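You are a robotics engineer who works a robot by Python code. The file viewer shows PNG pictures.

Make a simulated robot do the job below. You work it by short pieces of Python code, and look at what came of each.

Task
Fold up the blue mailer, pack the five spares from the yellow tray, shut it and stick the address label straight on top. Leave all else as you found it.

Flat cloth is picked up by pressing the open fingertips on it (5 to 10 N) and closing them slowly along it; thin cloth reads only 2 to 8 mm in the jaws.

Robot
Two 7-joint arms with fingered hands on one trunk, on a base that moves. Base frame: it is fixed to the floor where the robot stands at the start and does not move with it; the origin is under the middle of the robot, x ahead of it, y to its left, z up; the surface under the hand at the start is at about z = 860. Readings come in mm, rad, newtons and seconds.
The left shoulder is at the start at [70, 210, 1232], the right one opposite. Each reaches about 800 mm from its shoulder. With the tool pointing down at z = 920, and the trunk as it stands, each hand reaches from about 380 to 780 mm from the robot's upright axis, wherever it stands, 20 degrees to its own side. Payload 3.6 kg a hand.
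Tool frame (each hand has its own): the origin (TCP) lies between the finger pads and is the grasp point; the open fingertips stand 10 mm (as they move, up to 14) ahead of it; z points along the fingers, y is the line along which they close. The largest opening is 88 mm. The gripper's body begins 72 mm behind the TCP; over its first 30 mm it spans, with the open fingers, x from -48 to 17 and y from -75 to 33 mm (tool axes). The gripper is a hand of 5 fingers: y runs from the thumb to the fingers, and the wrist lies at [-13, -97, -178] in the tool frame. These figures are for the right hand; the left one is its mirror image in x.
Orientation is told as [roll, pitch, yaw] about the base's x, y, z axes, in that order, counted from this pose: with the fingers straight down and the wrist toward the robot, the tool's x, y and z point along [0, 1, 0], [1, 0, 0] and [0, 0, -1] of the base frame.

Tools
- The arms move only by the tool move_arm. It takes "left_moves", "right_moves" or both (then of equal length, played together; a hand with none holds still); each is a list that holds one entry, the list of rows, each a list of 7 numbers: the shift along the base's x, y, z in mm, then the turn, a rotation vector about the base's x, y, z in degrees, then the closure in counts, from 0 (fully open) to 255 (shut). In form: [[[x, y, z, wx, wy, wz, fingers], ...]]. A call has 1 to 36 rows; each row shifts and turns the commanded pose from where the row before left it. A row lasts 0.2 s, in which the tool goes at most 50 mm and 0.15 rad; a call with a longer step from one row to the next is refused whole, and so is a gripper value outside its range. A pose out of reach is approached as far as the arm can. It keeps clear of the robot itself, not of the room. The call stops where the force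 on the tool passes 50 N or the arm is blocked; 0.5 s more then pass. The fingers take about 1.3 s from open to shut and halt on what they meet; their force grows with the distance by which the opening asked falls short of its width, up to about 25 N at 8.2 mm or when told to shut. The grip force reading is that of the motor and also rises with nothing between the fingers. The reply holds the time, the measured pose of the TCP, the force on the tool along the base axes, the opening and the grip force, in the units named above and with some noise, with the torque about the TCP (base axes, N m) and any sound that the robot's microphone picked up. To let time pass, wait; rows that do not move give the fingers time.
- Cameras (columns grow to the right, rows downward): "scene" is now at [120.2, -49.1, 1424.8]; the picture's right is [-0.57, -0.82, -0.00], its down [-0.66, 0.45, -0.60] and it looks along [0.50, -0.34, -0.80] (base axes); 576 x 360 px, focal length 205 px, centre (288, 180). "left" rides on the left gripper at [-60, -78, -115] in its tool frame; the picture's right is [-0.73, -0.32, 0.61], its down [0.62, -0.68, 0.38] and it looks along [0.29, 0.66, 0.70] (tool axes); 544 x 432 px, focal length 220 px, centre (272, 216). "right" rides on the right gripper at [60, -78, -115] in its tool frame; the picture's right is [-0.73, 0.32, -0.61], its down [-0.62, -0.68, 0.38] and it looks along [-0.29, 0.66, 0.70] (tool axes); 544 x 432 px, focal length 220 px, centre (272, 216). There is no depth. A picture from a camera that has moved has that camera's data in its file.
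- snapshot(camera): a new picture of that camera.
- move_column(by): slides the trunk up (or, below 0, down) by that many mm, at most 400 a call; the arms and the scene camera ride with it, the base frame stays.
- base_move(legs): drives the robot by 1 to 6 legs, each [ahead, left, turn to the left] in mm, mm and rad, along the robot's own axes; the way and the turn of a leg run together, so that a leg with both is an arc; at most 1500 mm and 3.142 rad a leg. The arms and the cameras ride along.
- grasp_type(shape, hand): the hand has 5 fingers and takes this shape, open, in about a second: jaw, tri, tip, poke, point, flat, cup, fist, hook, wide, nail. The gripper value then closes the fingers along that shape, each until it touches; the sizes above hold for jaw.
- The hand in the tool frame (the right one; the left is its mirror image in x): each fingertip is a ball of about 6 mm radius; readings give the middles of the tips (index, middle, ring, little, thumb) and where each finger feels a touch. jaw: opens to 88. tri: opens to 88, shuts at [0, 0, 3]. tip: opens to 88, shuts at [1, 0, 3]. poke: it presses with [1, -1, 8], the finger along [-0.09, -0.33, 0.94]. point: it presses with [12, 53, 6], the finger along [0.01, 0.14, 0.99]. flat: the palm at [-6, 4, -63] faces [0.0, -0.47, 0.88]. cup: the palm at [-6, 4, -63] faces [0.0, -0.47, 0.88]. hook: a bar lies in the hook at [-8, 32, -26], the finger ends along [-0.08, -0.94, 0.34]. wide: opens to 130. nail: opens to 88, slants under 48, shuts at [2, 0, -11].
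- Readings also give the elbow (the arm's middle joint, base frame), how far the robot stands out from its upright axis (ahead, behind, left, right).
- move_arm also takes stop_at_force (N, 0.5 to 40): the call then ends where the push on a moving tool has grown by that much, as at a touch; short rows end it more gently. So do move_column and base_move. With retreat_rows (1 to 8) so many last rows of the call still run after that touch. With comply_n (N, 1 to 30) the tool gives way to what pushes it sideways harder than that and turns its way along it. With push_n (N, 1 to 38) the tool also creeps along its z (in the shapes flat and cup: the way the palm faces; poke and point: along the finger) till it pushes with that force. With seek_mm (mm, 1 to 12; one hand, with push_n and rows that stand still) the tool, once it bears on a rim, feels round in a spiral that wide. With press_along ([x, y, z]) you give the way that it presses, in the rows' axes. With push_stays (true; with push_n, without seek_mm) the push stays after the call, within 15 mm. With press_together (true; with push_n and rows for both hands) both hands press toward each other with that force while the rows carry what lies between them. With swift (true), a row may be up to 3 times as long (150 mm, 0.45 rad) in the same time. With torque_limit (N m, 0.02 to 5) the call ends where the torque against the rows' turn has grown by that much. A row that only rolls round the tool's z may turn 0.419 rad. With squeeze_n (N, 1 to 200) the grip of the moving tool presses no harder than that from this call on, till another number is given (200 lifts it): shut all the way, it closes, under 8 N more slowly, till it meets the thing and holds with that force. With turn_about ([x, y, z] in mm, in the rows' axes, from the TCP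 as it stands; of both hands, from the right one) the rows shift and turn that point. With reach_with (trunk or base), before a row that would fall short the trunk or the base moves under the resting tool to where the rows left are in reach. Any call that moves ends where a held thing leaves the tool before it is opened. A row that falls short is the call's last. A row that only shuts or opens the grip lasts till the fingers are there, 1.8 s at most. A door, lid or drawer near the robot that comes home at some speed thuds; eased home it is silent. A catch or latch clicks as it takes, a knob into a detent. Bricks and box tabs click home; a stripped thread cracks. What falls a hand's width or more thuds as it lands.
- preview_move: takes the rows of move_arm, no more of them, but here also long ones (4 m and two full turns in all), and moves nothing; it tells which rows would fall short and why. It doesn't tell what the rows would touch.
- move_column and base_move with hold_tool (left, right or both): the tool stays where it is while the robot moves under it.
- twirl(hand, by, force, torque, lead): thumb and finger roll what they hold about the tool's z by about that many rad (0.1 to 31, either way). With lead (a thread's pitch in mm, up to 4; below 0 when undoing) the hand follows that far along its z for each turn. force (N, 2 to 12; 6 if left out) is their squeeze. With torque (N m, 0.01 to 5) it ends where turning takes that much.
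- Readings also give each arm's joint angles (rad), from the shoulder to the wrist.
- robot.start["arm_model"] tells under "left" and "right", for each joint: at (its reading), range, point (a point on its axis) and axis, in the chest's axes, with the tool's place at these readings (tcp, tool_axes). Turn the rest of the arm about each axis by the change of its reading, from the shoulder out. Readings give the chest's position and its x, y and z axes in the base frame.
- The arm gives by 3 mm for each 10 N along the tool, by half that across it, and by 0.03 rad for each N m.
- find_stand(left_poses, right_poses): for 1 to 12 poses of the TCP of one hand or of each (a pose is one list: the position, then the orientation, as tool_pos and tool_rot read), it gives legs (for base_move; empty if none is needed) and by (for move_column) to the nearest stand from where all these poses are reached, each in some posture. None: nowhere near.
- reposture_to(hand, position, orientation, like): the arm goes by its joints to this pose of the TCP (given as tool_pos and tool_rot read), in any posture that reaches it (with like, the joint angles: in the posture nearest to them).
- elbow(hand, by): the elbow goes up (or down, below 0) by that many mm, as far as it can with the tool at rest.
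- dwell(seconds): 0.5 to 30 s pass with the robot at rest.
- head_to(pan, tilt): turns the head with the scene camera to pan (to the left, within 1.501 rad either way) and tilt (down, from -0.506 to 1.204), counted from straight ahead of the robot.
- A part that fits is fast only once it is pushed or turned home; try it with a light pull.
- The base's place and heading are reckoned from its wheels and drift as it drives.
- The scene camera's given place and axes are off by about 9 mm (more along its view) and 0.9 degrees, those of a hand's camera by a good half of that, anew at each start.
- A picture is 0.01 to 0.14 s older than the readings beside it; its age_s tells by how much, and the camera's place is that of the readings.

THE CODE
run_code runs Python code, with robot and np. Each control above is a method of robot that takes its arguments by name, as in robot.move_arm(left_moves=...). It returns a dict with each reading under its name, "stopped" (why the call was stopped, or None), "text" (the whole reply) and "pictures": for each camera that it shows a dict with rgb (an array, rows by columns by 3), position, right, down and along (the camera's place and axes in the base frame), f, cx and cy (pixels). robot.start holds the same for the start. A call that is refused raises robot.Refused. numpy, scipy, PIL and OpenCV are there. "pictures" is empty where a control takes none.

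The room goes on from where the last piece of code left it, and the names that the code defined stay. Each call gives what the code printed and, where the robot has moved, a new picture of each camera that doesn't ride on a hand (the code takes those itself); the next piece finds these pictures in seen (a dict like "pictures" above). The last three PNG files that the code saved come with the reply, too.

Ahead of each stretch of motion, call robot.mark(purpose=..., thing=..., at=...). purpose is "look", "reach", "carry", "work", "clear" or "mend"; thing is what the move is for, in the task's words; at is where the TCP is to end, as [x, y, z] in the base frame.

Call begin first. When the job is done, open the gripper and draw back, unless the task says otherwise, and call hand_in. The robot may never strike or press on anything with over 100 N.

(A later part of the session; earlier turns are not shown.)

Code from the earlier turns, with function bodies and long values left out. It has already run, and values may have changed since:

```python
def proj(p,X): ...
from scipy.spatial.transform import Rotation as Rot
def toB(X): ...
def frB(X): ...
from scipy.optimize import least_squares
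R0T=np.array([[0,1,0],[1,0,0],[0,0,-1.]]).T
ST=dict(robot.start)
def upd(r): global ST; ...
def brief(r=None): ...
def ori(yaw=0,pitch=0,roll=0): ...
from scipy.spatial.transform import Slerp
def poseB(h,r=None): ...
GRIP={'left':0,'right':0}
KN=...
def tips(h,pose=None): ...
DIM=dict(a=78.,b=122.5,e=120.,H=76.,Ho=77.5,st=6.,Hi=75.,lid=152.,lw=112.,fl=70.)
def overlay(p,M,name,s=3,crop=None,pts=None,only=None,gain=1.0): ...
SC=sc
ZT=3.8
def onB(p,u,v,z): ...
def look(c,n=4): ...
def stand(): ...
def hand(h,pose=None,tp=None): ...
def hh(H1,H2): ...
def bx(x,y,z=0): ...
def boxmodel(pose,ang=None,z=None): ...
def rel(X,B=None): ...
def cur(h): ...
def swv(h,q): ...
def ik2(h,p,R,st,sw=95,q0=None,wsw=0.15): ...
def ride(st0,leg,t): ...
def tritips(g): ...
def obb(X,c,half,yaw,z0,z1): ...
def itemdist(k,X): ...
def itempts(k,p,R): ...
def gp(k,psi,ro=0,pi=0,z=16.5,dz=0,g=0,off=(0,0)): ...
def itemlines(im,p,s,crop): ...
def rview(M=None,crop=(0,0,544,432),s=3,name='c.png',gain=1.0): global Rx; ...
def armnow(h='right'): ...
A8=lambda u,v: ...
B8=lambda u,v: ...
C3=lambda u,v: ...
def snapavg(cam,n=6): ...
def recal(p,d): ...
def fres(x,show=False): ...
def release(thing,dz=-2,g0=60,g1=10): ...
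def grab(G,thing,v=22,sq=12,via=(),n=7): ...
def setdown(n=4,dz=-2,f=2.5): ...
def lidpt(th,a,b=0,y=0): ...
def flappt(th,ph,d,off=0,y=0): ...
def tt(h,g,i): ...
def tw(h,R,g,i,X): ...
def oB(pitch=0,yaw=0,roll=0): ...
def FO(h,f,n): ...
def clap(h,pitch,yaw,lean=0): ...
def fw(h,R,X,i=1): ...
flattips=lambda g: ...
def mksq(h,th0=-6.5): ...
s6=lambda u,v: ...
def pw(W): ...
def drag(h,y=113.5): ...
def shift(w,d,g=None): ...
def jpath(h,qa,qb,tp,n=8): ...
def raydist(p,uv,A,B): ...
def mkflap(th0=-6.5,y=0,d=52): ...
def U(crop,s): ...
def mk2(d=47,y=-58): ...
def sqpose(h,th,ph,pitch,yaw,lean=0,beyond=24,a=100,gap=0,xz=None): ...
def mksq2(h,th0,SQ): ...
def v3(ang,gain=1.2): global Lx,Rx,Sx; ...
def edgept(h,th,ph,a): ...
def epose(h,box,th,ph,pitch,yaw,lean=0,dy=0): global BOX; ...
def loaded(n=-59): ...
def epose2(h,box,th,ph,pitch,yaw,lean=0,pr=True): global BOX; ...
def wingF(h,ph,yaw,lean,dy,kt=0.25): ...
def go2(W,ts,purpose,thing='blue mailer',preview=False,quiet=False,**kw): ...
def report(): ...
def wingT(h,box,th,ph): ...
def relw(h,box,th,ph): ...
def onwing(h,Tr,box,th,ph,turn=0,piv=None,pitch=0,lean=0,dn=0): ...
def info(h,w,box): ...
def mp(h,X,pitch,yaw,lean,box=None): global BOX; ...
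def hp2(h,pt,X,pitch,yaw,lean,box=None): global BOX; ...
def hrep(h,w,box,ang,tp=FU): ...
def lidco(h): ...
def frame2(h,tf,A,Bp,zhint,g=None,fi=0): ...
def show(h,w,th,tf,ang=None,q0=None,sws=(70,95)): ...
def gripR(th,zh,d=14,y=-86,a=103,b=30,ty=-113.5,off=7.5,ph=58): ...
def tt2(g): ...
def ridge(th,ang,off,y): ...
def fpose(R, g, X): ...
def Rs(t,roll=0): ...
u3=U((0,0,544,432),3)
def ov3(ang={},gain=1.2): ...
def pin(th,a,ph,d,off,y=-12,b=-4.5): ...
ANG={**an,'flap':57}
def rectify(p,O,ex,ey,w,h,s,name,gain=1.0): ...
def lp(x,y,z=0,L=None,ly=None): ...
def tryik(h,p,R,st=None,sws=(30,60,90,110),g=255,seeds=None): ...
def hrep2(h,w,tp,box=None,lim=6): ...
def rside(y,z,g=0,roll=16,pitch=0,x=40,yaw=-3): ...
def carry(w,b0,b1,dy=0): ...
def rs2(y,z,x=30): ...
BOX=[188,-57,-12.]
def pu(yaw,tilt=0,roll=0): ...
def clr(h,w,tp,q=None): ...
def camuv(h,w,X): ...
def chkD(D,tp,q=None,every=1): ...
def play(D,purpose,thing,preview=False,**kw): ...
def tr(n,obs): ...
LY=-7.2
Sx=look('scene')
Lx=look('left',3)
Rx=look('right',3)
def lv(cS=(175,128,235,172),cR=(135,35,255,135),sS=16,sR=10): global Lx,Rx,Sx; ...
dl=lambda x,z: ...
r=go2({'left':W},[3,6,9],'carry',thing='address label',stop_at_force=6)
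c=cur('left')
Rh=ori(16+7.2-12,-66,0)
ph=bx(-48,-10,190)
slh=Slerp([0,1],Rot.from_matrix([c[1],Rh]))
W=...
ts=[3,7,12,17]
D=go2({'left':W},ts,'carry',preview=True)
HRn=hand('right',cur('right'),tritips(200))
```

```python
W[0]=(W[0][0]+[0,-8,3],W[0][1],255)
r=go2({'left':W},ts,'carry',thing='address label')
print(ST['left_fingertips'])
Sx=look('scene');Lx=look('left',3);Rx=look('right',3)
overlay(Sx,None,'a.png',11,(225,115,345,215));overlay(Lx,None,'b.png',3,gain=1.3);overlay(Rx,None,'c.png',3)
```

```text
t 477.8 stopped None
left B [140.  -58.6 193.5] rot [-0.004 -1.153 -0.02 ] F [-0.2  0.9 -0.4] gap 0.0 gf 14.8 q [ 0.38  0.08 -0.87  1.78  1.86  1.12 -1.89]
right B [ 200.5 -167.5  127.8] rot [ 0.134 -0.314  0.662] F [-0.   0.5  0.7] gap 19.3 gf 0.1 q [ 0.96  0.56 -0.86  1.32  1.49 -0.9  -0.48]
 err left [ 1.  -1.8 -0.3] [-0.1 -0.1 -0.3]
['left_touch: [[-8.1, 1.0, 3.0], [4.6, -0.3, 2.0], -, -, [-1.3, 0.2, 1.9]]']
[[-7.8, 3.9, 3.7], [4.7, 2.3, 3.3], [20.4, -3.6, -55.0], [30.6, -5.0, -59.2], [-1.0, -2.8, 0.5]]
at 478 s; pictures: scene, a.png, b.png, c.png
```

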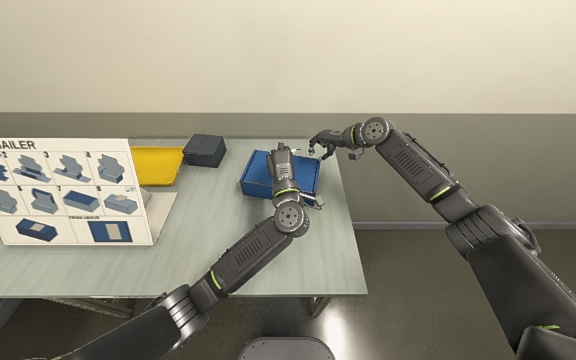

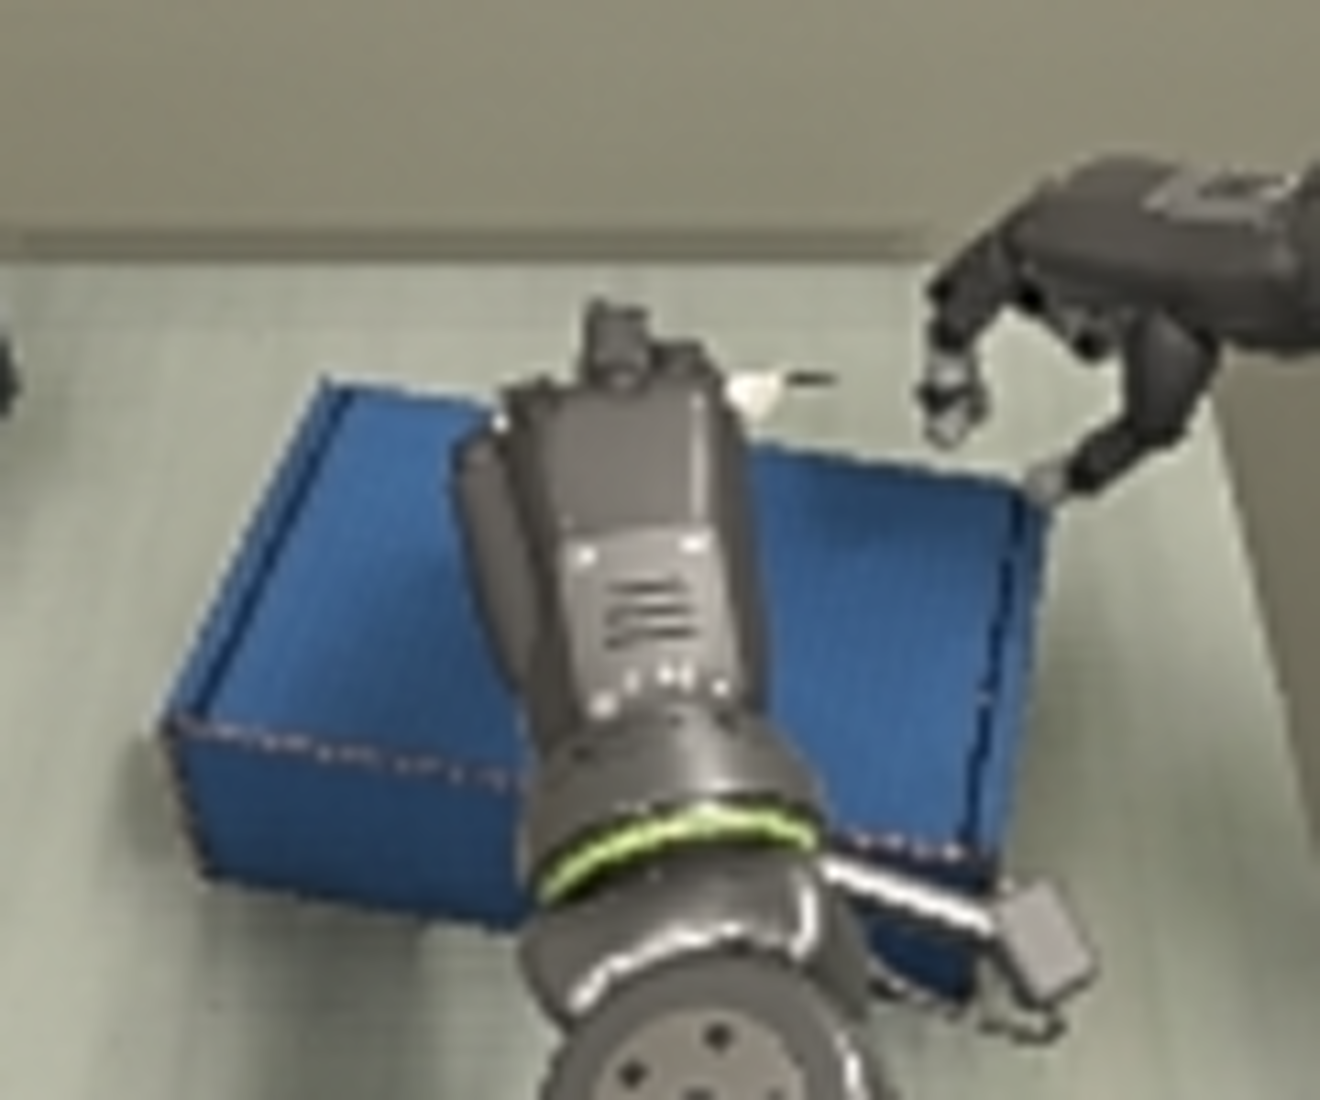

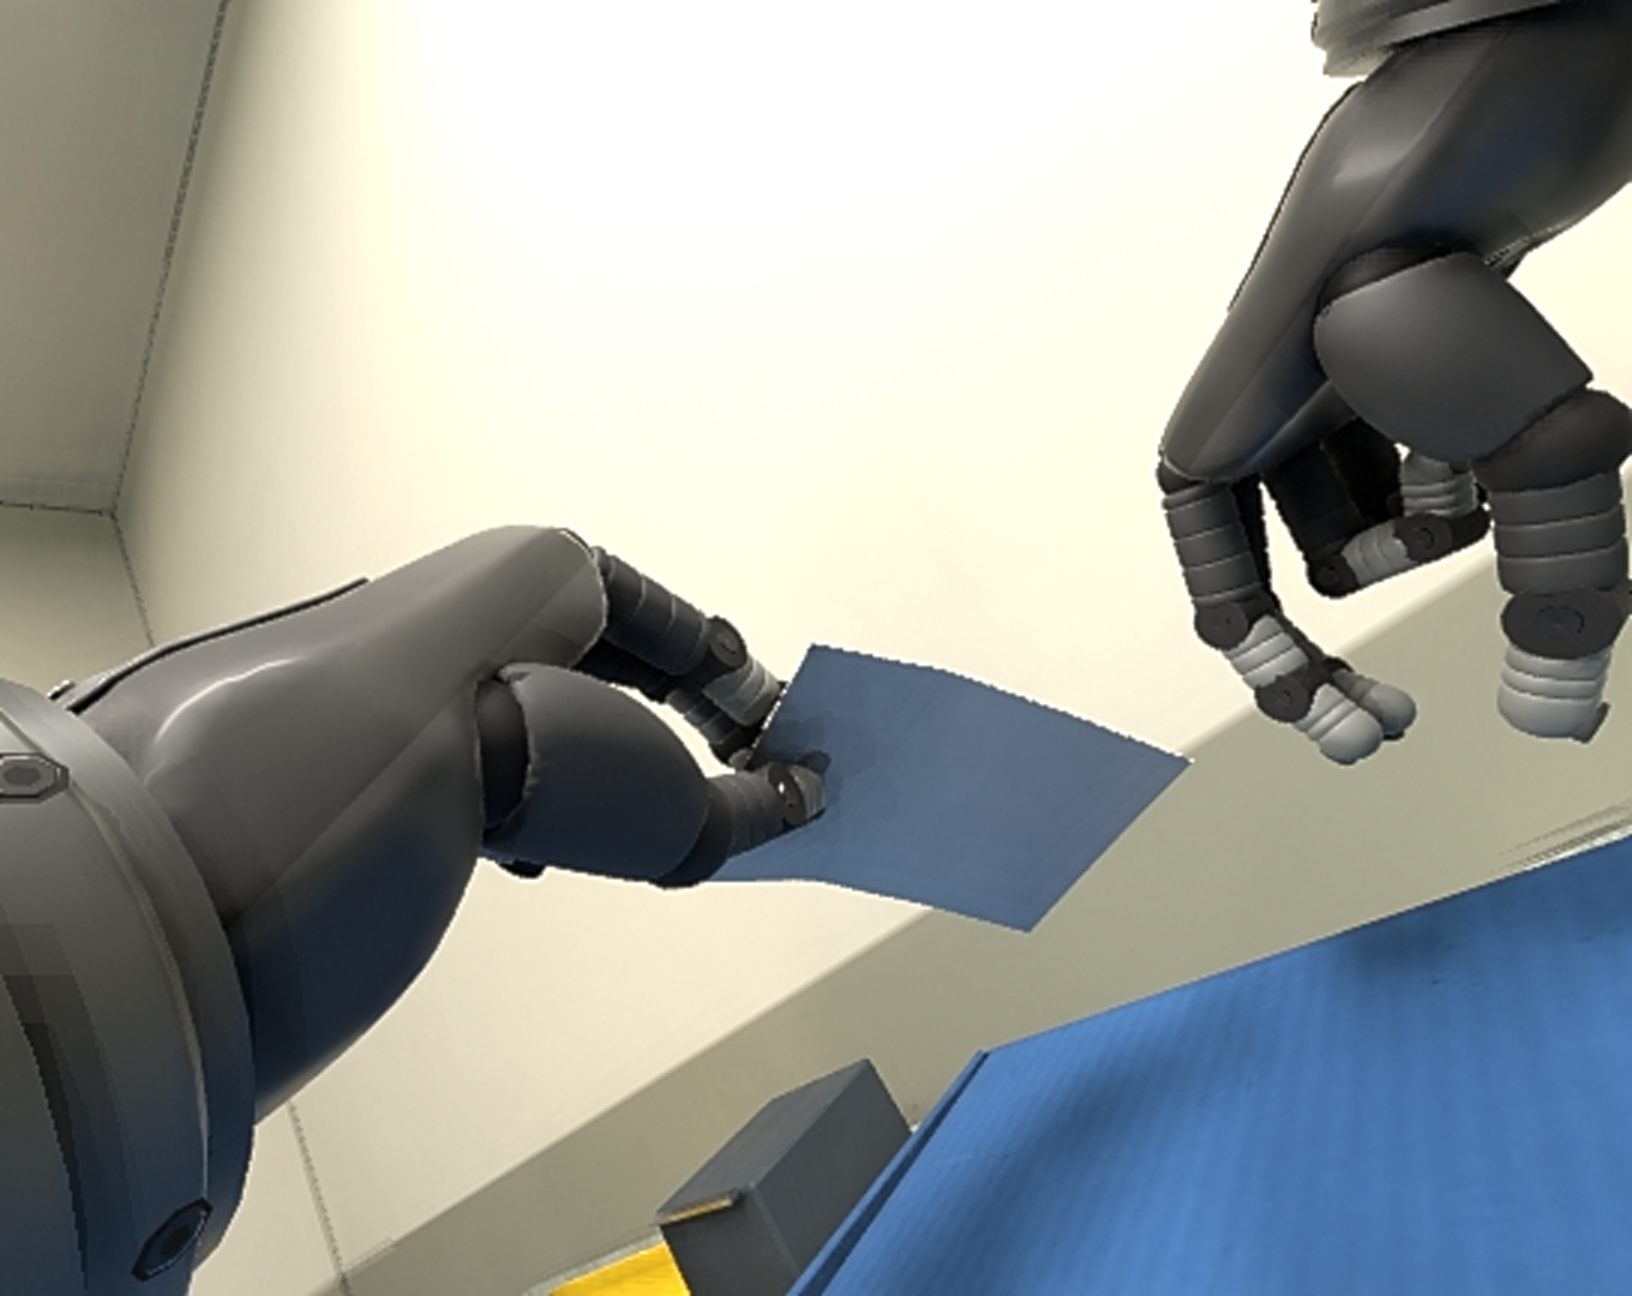

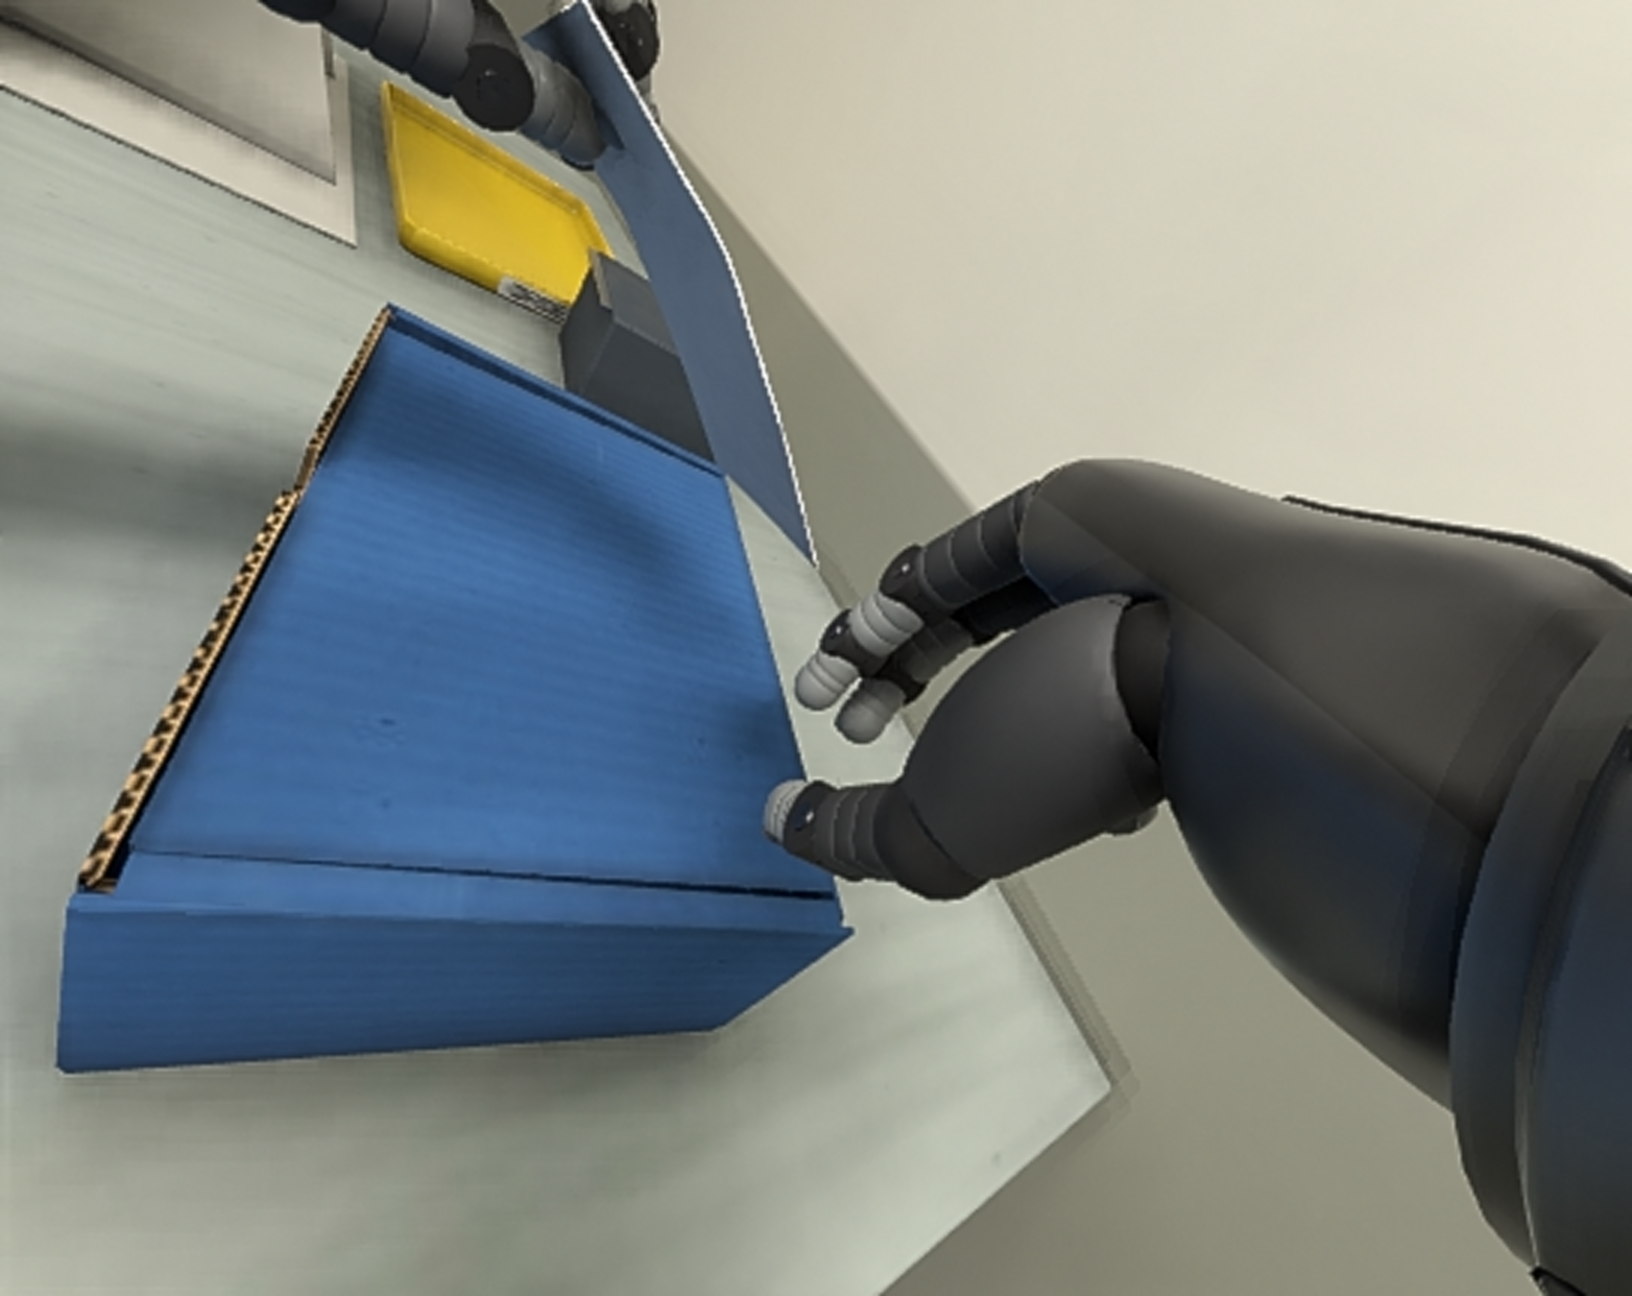

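```python
Lx=look('left',6);Rx=look('right',6)
overlay(Lx,None,'a.png',8,(225,200,410,325),gain=1.3);overlay(Rx,None,'b.png',7,(155,0,300,200),gain=1.2)
print(DIM,SC)
```

```text
{'a': 78.0, 'b': 122.5, 'e': 120.0, 'H': 76.0, 'Ho': 77.5, 'st': 6.0, 'Hi': 75.0, 'lid': 152.0, 'lw': 112.0, 'fl': 70.0} 0.983760893194589
at 478 s; pictures: a.png, b.png
```

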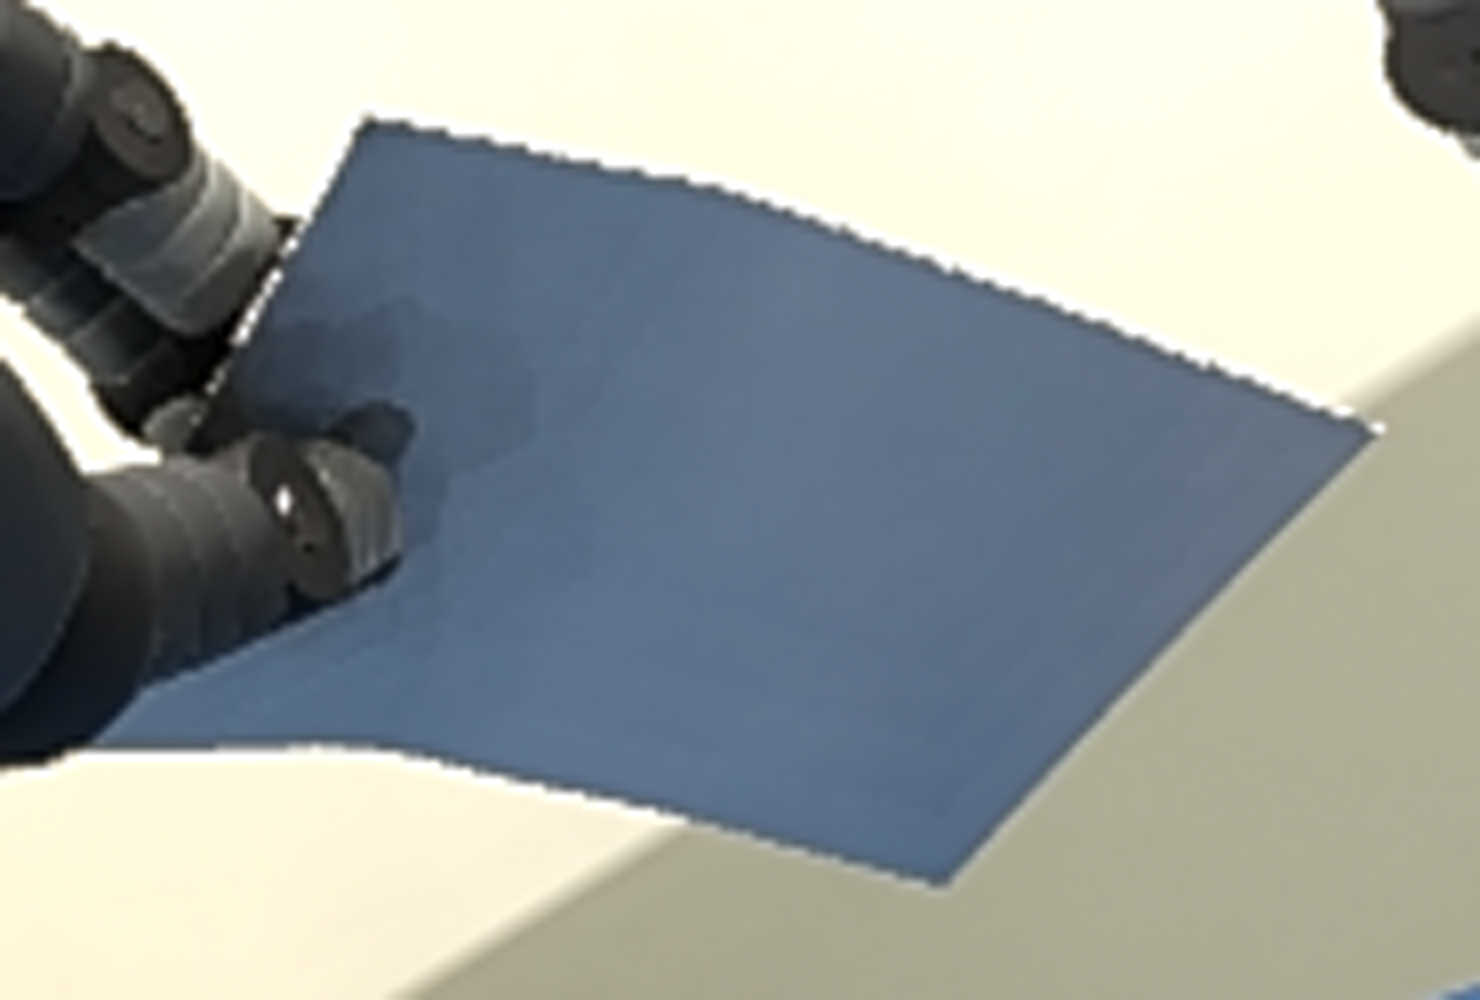

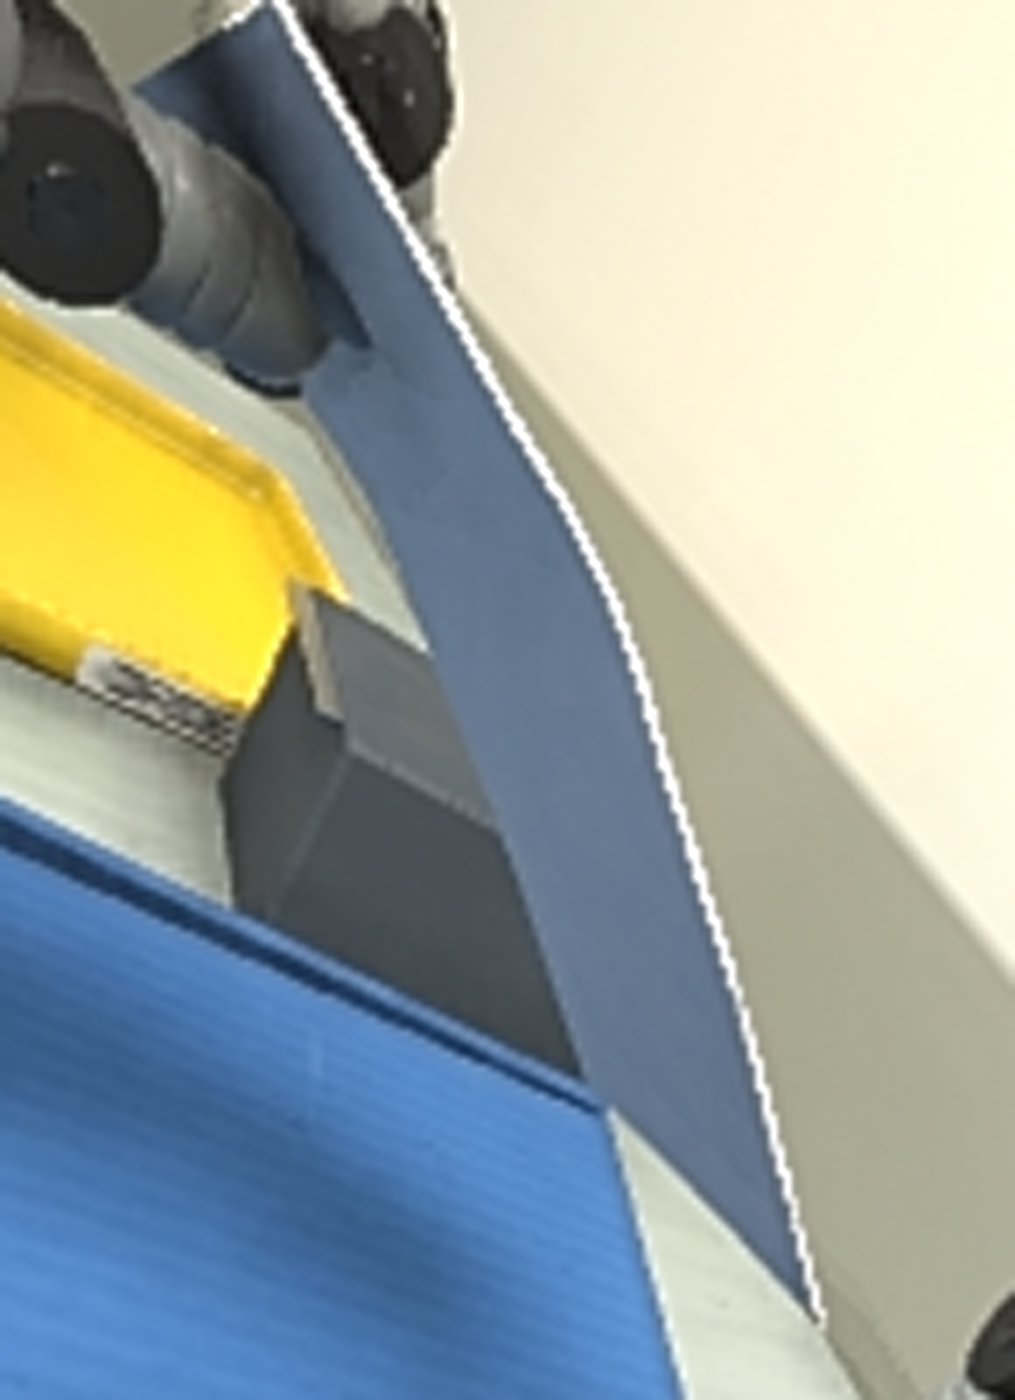

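```python
uL=U((225,200,0,0),8);uR=U((155,0,0,0),7)
def labpts(x,us,v):
    "x: pos(3) of near-edge middle, yaw,pitch,roll, a1,a2, W, L"
    R=Rot.from_euler('xyz',[x[5],x[4],x[3]],degrees=True).as_matrix();s=x[9]/3;us=np.atleast_1d(us)*x[9];P=np.zeros((len(us),3));a=0
    for k,da in enumerate((0,x[6],x[7])):
        a+=np.radians(da);l=np.clip(us-k*s,0,s);P+=l[:,None]*np.array([np.cos(a),0,-np.sin(a)])
    P[:,1]=v*x[8]/2;return P@R.T+x[:3]
def dpoly(uv,Q):
    A,Bq=Q[:-1],Q[1:];d=Bq-A;t=np.clip(((uv-A)*d).sum(1)/(d*d).sum(1),0,1);e=uv-A-t[:,None]*d;i=np.linalg.norm(e,axis=1).argmin();return (e[i,0]*d[i,1]-e[i,1]*d[i,0])/np.linalg.norm(d[i])
pB=lambda p,X:proj(p,np.array([frB(x) for x in np.atleast_2d(X)]))
def fitlab(O,x0,extra=(),pr=3.0):
    uu=np.linspace(0,1,4)
    def f(x):
        o=[]
        for p,isL,cs,es in O:
            off=x[10:13] if isL else 0
            Rr=pB(p,labpts(x,uu,-1)-off);Ll=pB(p,labpts(x,uu,1)-off);C={'NR':Rr[0],'FR':Rr[-1],'NL':Ll[0],'FL':Ll[-1]};E={'R':Rr,'L':Ll,'N':np.array([Rr[0],Ll[0]]),'F':np.array([Rr[-1],Ll[-1]])}
            for k,uv in cs.items():o+=list(C[k]-uv)
            for k,l in es.items():o+=[dpoly(uv,E[k]) for uv in l]
        for p,X,uv,wt in extra:o+=list((pB(p,X-x[10:13])[0]-uv)*wt)
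        return np.r_[o,x[10:13]/pr,(x[8]-76)/2,(x[9]-114)/2]
    s=least_squares(f,x0,loss='soft_l1');print(s.x.round(1),'rms',np.sqrt(np.mean(f(s.x)**2)).round(2));return s.x
OL=(Lx,True,{'NR':uL(366,116),'FR':uL(1385,430),'FL':uL(945,888)},{'R':[uL(*a) for a in[(530,150),(900,250),(1220,368)]],'L':[uL(*a) for a in[(100,750),(220,749),(450,765),(800,852)]],'N':[uL(290,240),uL(210,395)]})
OR=(Rx,False,{'NR':uR(272,-5),'FR':uR(822,1328)},{'R':[uR(*a) for a in[(350,118),(450,292),(680,810),(740,1000),(790,1190)]],'L':[uR(*a) for a in[(305,400),(440,680),(505,840),(585,1070)]],'F':[uR(620,1120),uR(720,1225)],'N':[uR(135,87),uR(200,45)]})
tR=tips('right');x0=np.r_[poseB('left')[0]+[-10,0,3],-12,25,-15,10,3,76,114,0,0,0]
XL=fitlab([OL,OR],x0,extra=[(Lx,tR[0],u3(1349,735),.5),(Lx,tR[1],u3(1387,708),.5)])
obs=[(Rx,'R',1,u3(853,930)),(Rx,'R',2,u3(70,903)),(Rx,'R',0,u3(720,1028)),(Rx,'R',3,u3(60,1073)),(Rx,'L',1,u3(390,304)),(Rx,'L',2,u3(727,472))]
M=boxmodel(BOX,ANG);print(rel(M['R'][1]).round(),rel(M['L'][1]).round())
for v in(1,-1):print(rel(labpts(XL,np.linspace(0,1,4),v)).round(1).tolist())
```

```text
[132.4 -51.5 201.5 -13.8  25.9 -16.6  14.4   3.2  79.  117.8  -0.4   2.1
   0.7] rms 0.68
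[[  78. -121.    0.]
 [  78. -121.   76.]
 [ -78. -121.   76.]
 [ -78. -121.    0.]] [[-78. 121.   0.]
 [-78. 120.  76.]
 [ 78. 120.  76.]
 [ 78. 121.   0.]]
[[-59.3, 31.8, 187.5], [-24.0, 30.7, 170.4], [6.0, 27.0, 145.3], [34.5, 22.7, 118.7]]
[[-51.8, -44.2, 207.8], [-16.5, -45.3, 190.7], [13.5, -49.0, 165.6], [42.1, -53.3, 139.0]]
at 478 s; pictures: none, as the robot has not moved
```

```python
CO=[((1,-1,1),(853,930)),((-1,-1,1),(68,905)),((1,-1,0),(720,1028)),((-1,-1,0),(59,1073)),((-1,1,1),(389,303)),((1,1,1),(728,471))]
def fb(x):
    o=[]
    for s,uv in CO:
        X=Rot.from_euler('z',x[2],degrees=True).apply([s[0]*x[3],s[1]*x[4],s[2]*x[5]])+[x[0],x[1],x[6]];o+=list(pB(Rx,X)[0]-u3(*uv))
    return np.r_[o,(x[3]-79)/2,(x[4]-122.5)/2,(x[5]-78.5)/2,(x[6]-2.5)/2]
s=least_squares(fb,[188,-57,-12,79,122.5,78,2.5]);print(s.x.round(1),fb(s.x).round(1))
BXf=s.x
# lid surface height and edges from the right picture
for n,uv,z in(('lid FR',(131,850),74.5),('lid BR',(832,893),78.5),('lid FL',(394,322),74.5),('lid BL',(722,477),78.5)):print(n,rel(onB(Rx,*u3(*uv),z),list(BXf[:3])).round(1))
```

```text
[192.  -58.9 -12.7  79.1 122.1  77.    1.8] [ 0.4  0.6 -0.1  0.2 -0.9 -0.   0.4 -0.4 -0.6 -0.6  0.7 -0.1  0.1 -0.2
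 -0.8 -0.4]
lid FR [ -75.9 -110.4   70.7]
lid BR [  74.7 -110.7   74.7]
lid FL [-74.9 116.8  70.7]
lid BL [ 72.6 111.4  74.7]
at 478 s; pictures: none, as the robot has not moved
```

```python
BOX=[float(v) for v in BXf[:3]]
def lidz(x): return np.interp(x,[-75,75],[74.0,78.5])-ZT
def inhand(XL):
    p,R=poseB('left');Rl=Rot.from_euler('xyz',[XL[5],XL[4],XL[3]],degrees=True).as_matrix();return Rl.T@(p-XL[:3]),Rl.T@R
pHL,RHL=inhand(XL);print(pHL.round(1));LL=118.5
def laypose(a,h=0,xf=LL/2,y=-19.5):
    "a: slopes of the three stretches (deg); far edge at xf, h over the lid"
    s=LL/3;a=np.radians(a);N=np.array([xf-s*np.cos(a).sum(),y,lidz(xf)+h+s*np.sin(a).sum()])
    Rl=Rot.from_euler('xyz',[0,np.degrees(a[0]),BOX[2]],degrees=True).as_matrix();return (bx(*N)+Rl@pHL,Rl@RHL,255)
qL=np.array(ST['left_joint angles']);HRn=hand('right',cur('right'),tritips(200))
for a,h in(((24,38.5,42),10),((24,38.5,42),0),((26,28,20),0),((28,12,-1.7),0),((28,5,-1.7),0)):
    w=laypose(a,h);q,e,mg,P=ik2('left',*w[:2],stand(),sw=20,q0=qL)
    print(a,h,rel(w[0]).round(1),q.round(2),round(e),np.round(mg,2),clr('left',w,tritips(255),q),hh(hand('left',w,tritips(255)),HRn))
print(Rot.from_matrix(w[1]@R0T.T).as_euler('xyz',degrees=True).round(1))
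```

```text
[11.7 -4.  -4.5]
(24, 38.5, 42) 10 [-28.3 -23.5 142.4] [ 0.33  0.06 -0.83  1.55  1.54  0.85 -1.72] 0 [0.46 2.  ] {'card': 206, 'disp': 281, 'foot': 207, 'tab': 48, 'box': 43} (69, 'index', 'index')
(24, 38.5, 42) 0 [-28.3 -23.5 132.4] [ 0.33  0.06 -0.83  1.52  1.51  0.86 -1.68] 0 [0.46 2.  ] {'card': 207, 'disp': 278, 'foot': 208, 'tab': 44, 'box': 33} (69, 'index', 'index')
(26, 28, 20) 0 [-39.7 -23.5 114.4] [ 0.3   0.08 -0.85  1.53  1.52  0.87 -1.69] 0 [0.48 2.  ] {'card': 210, 'disp': 277, 'foot': 211, 'tab': 33, 'box': 17} (78, 'index', 'index')
(28, 12, -1.7) 0 [-45.5 -23.5  90.3] [ 0.28  0.09 -0.86  1.5   1.52  0.88 -1.67] 0 [0.49 2.  ] {'card': 213, 'disp': 275, 'foot': 213, 'tab': 16, 'box': -3} (85, 'index', 'index')
(28, 5, -1.7) 0 [-46.3 -23.5  85.6] [ 0.28  0.09 -0.87  1.49  1.5   0.89 -1.65] 0 [0.49 2.  ] {'card': 213, 'disp': 275, 'foot': 214, 'tab': 11, 'box': -8} (87, 'index', 'index')
[ 36.3 -65.1 -28.8]
at 478 s; pictures: none, as the robot has not moved
```

```python
w=laypose((26,40.5,43.7),10)
print(clr('left',w,tritips(255)))
r=go2({'left':[w]},[7],'carry',thing='address label')
print(ST['left_fingertips'],toB(ST['left_elbow']))
Sx=look('scene');Lx=look('left',6);Rx=look('right',6)
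def labM(x): 
    uu=np.linspace(0,1,4);return {'lab':(None,np.r_[labpts(x,uu,-1),labpts(x,uu,1)[::-1]])}
def labnow(a1=14.5,a2=3.2):
    p,R=poseB('left');Rl=R@RHL.T;e=Rot.from_matrix(Rl).as_euler('xyz',degrees=True);return np.r_[p-Rl@pHL,e[2],e[1],e[0],a1,a2,XL[8:]]
TG={'tg':(None,np.array([bx(x,-19.5+y,lidz(x)) for x,y in((-59.2,39.5),(-59.2,-39.5),(59.2,-39.5),(59.2,39.5))]))}
M={**labM(labnow()),**TG}
overlay(Sx,M,'a.png',11,(225,115,345,215));overlay(Lx,M,'b.png',6,(210,180,450,380),gain=1.3);overlay(Rx,M,'c.png',5,(50,60,330,300),gain=1.2)
```

```text
{'card': 327, 'disp': 281, 'foot': 342, 'tab': 68, 'box': 47}
t 479.5 stopped None
left B [160.  -72.7 148.3] rot [ 0.647 -1.172 -0.724] F [-0.  -0.8 -0.1] gap 0.0 gf 15.0 q [ 0.44  0.15 -0.96  1.6   1.74  0.98 -1.79]
right B [ 200.6 -167.4  127.7] rot [ 0.134 -0.314  0.662] F [ 0.5 -0.2  0.6] gap 19.3 gf 0.0 q [ 0.96  0.56 -0.86  1.32  1.49 -0.9  -0.48]
 err left [-1.2  3.3 -0.8] [-0.3 -0.   0.3]
['left_touch: [[-9.0, 0.5, 2.1], [5.7, 0.3, 2.0], -, -, [-0.8, 0.8, 2.3]]']
[[-7.8, 3.9, 3.7], [5.0, 3.2, 2.3], [20.4, -3.6, -55.0], [30.6, -5.0, -59.2], [-0.6, -4.3, 1.2]] [-217.13429586  161.24508539  103.6       ]
at 479 s; pictures: scene, a.png, b.png, c.png
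```

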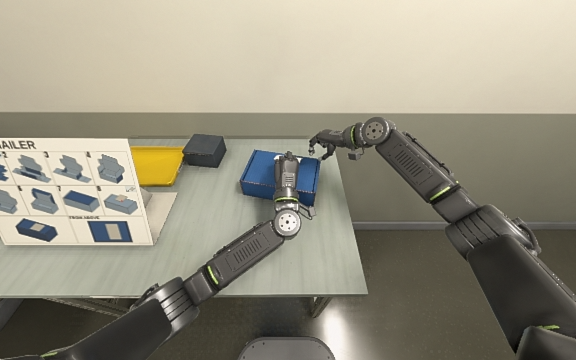

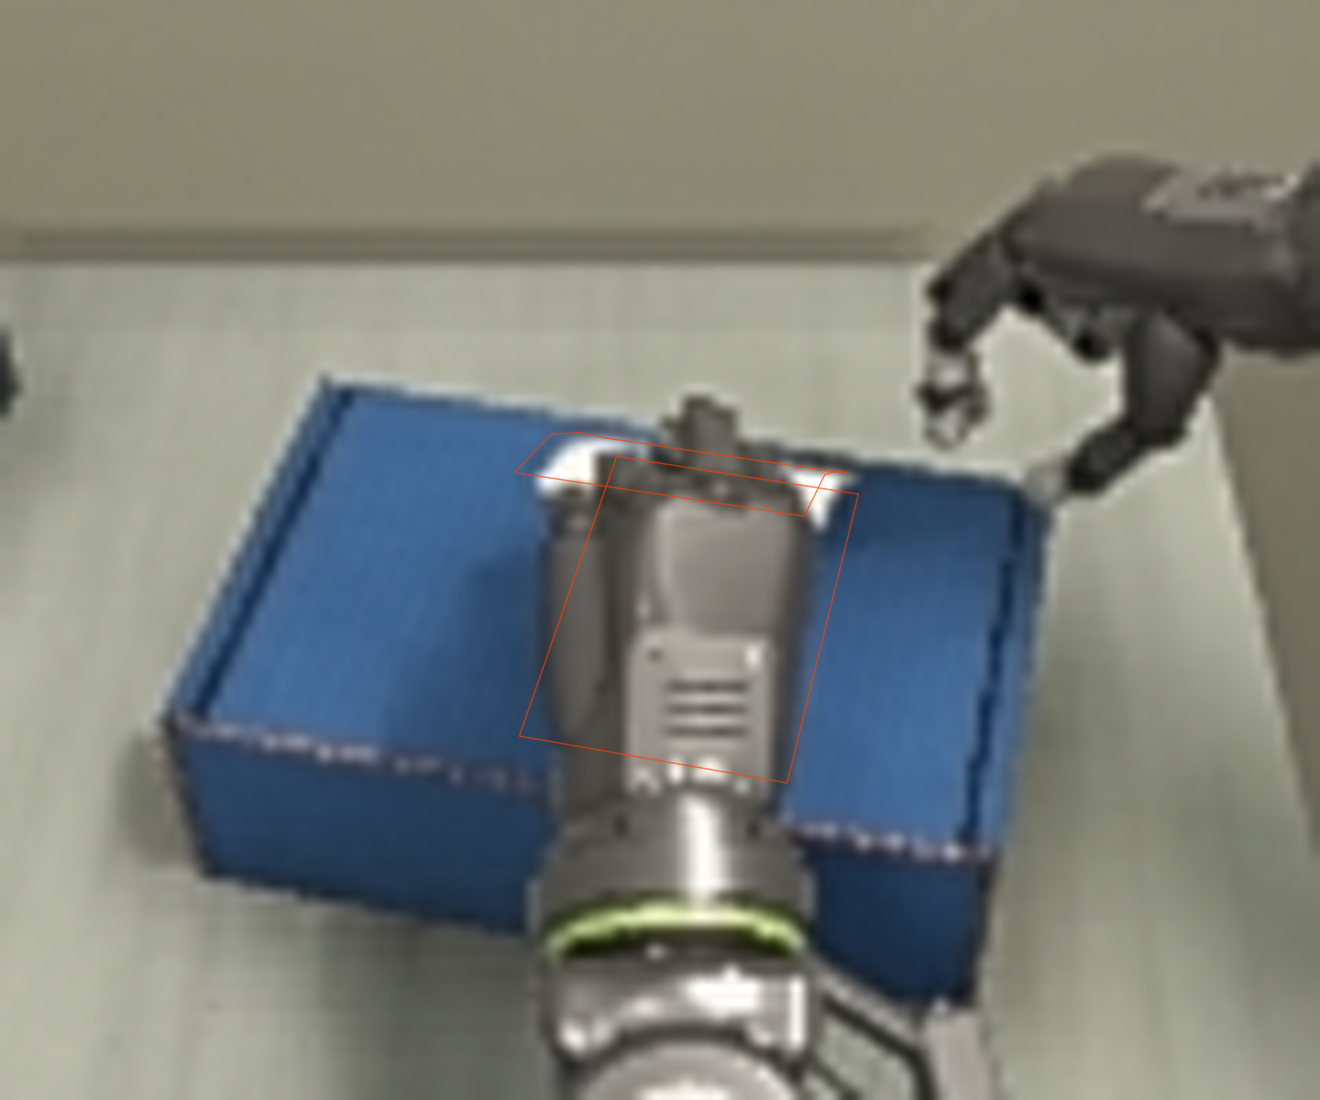

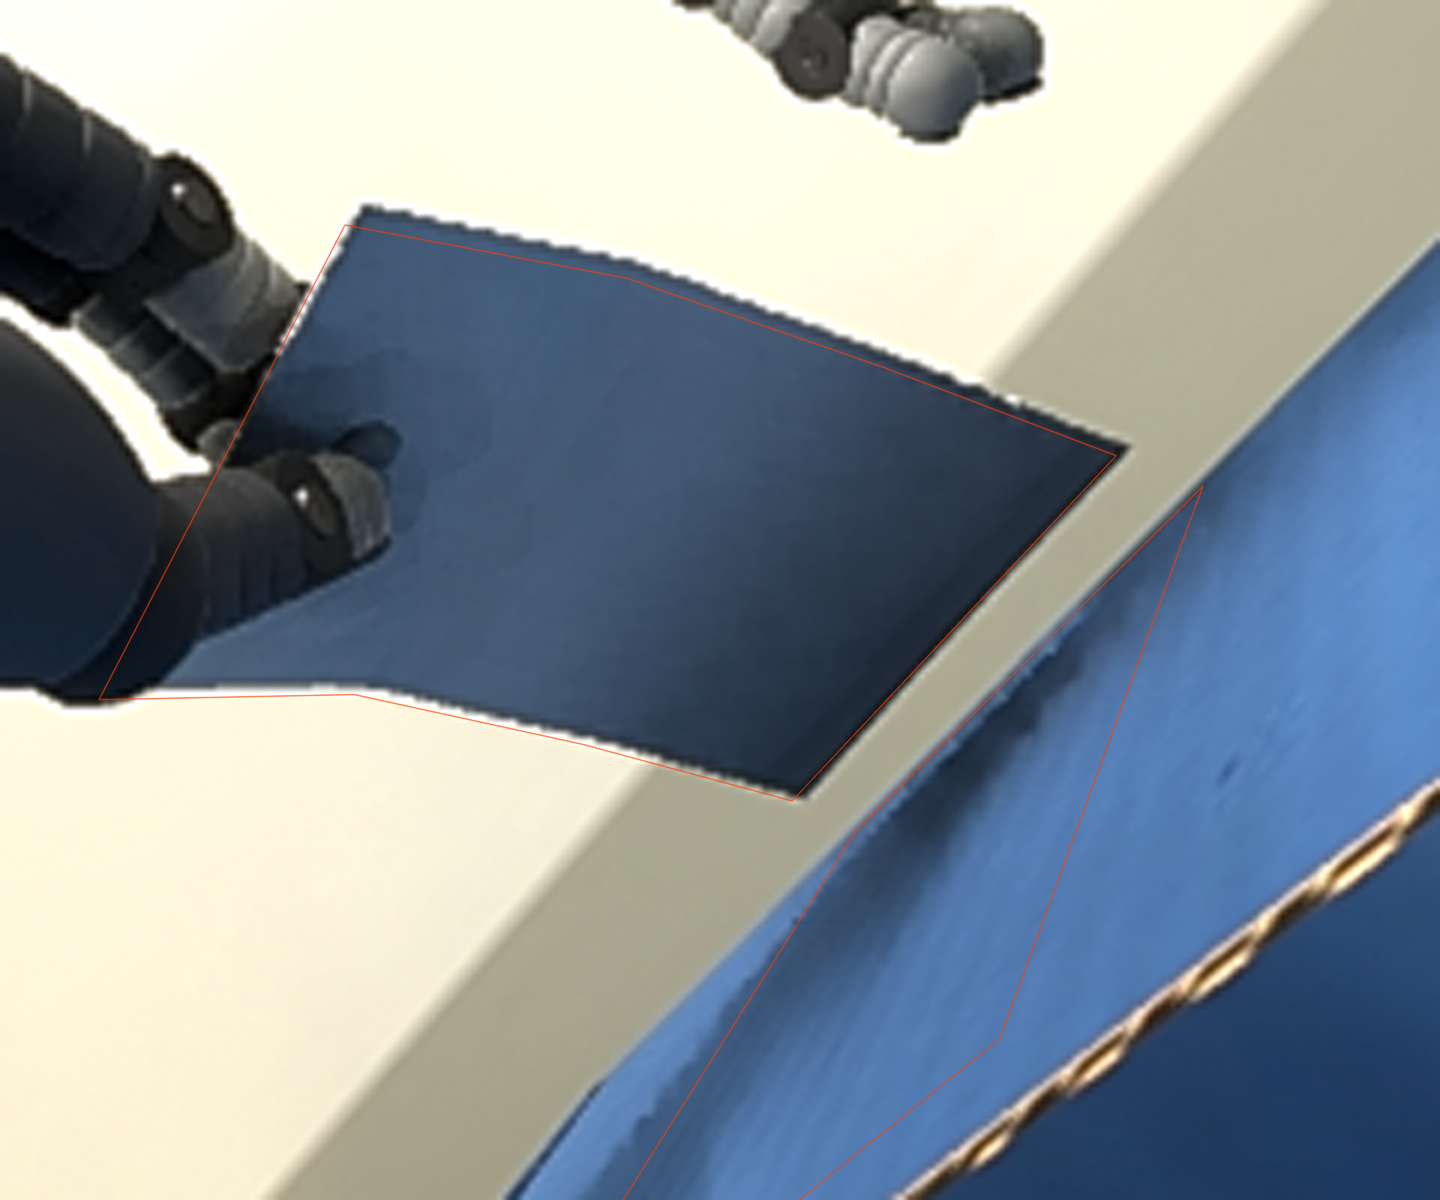

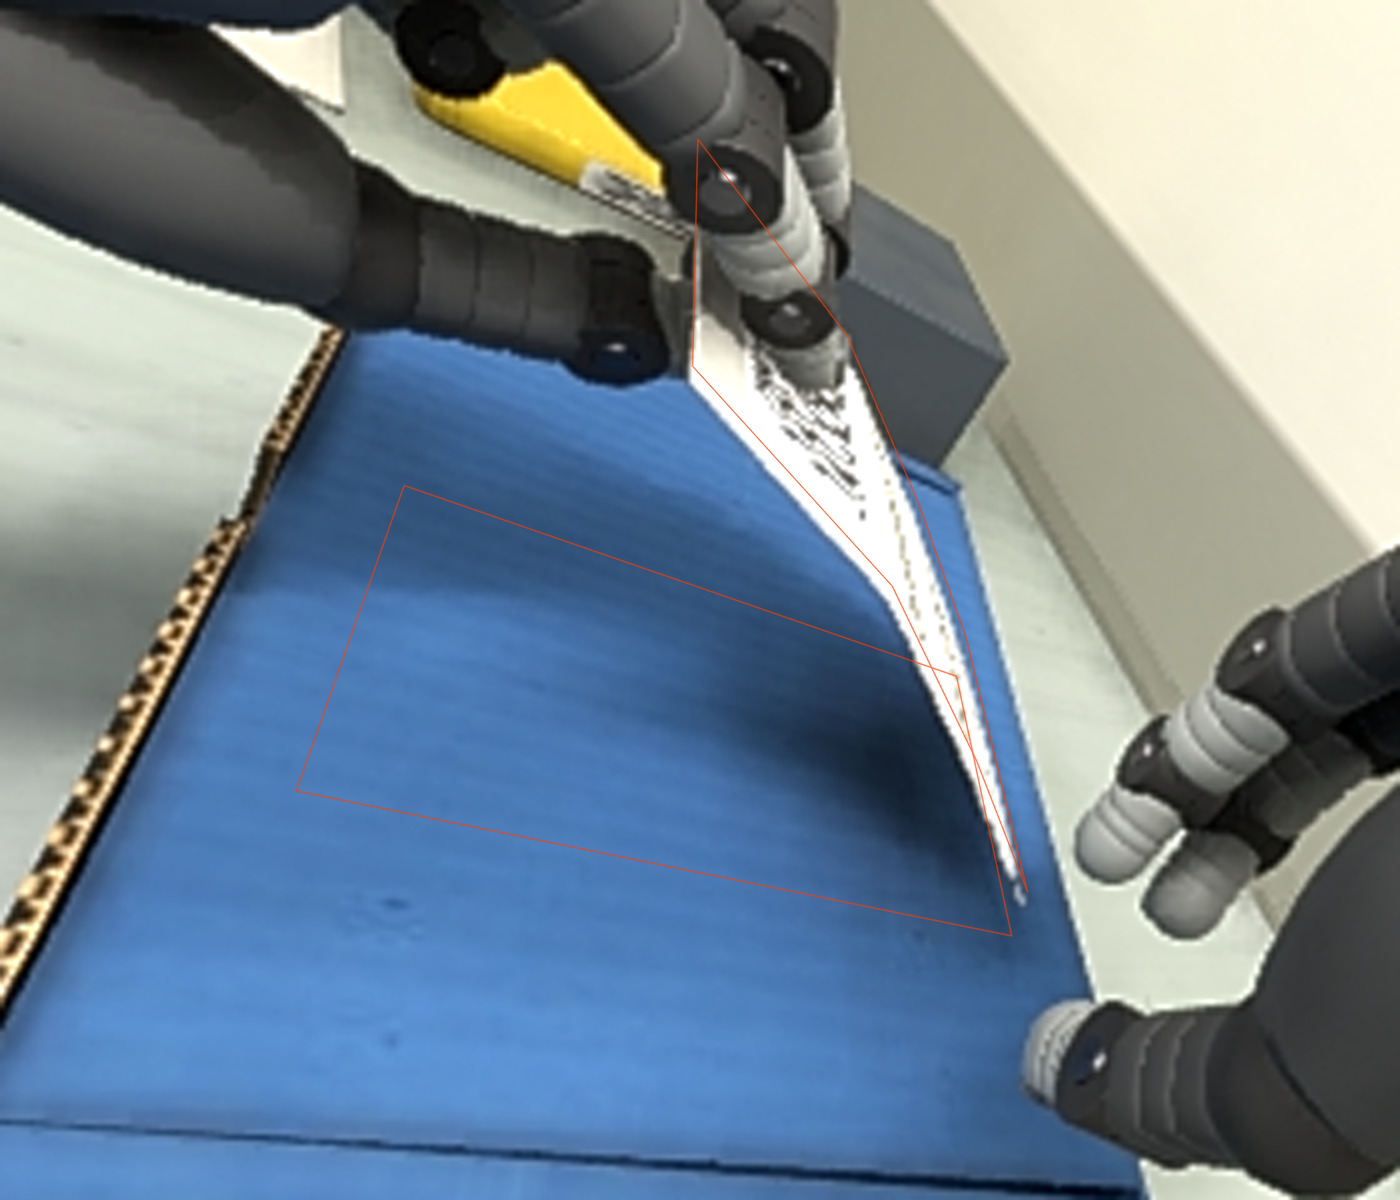

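```python
uL=U((210,180,0,0),6);uR=U((50,60,0,0),5)
OL=(Lx,True,{'NR':uL(364,204),'FR':uL(1133,447),'FL':uL(805,800)},{'R':[uL(*a) for a in[(500,235),(750,300),(980,385)]],'L':[uL(*a) for a in[(180,688),(300,686),(480,712),(700,767)]],'N':[uL(300,320),uL(240,428)]})
OR=(Rx,False,{'NR':uR(688,378),'FR':uR(1024,908)},{'R':[uR(*a) for a in[(750,448),(820,525),(915,660),(965,770),(1000,855)]],'L':[uR(*a) for a in[(860,378),(900,470),(940,580)]],'N':[uR(693,240),uR(690,320)]})
tR=tips('right');XL2=fitlab([OL,OR],labnow(),extra=[(Lx,tR[0],uL(935,85),.5),(Lx,tR[1],uL(1000,50),.5)])
print(labnow().round(1))
for v in(1,-1):print(rel(labpts(XL2,np.linspace(0,1,4),v)).round(1).tolist())
print(inhand(XL2)[0].round(1))
# box yaw as the left camera sees it: back edge of the lid and top of the front wall
for n,pts,z in(('back',[(620,1065),(1440,238)],79),('front',[(905,1200),(1440,790)],78)):
    P=np.array([onB(Lx,*uL(*a),z) for a in pts]);print(n,rel(P).round(1).tolist())
```

```text
[152.4 -68.  156.3 -12.7  26.3  -0.2  15.    2.5  79.6 117.6   0.    1.4
  -1.1] rms 0.59
[152.5 -66.9 157.5 -12.5  25.9  -0.3  14.5   3.2  79.  117.8  -0.4   2.1
   0.7]
[[-36.6, 22.2, 152.4], [-1.4, 22.2, 135.0], [28.0, 22.1, 109.1], [56.3, 22.1, 82.0]]
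[[-36.5, -57.4, 152.6], [-1.3, -57.4, 135.2], [28.1, -57.5, 109.3], [56.4, -57.5, 82.2]]
[11.  -2.9 -3.5]
back [[47.6, 83.1, 75.2], [58.8, -100.6, 75.2]]
front [[-83.7, -66.7, 74.2], [-83.2, -98.6, 74.2]]
at 479 s; pictures: none, as the robot has not moved
```

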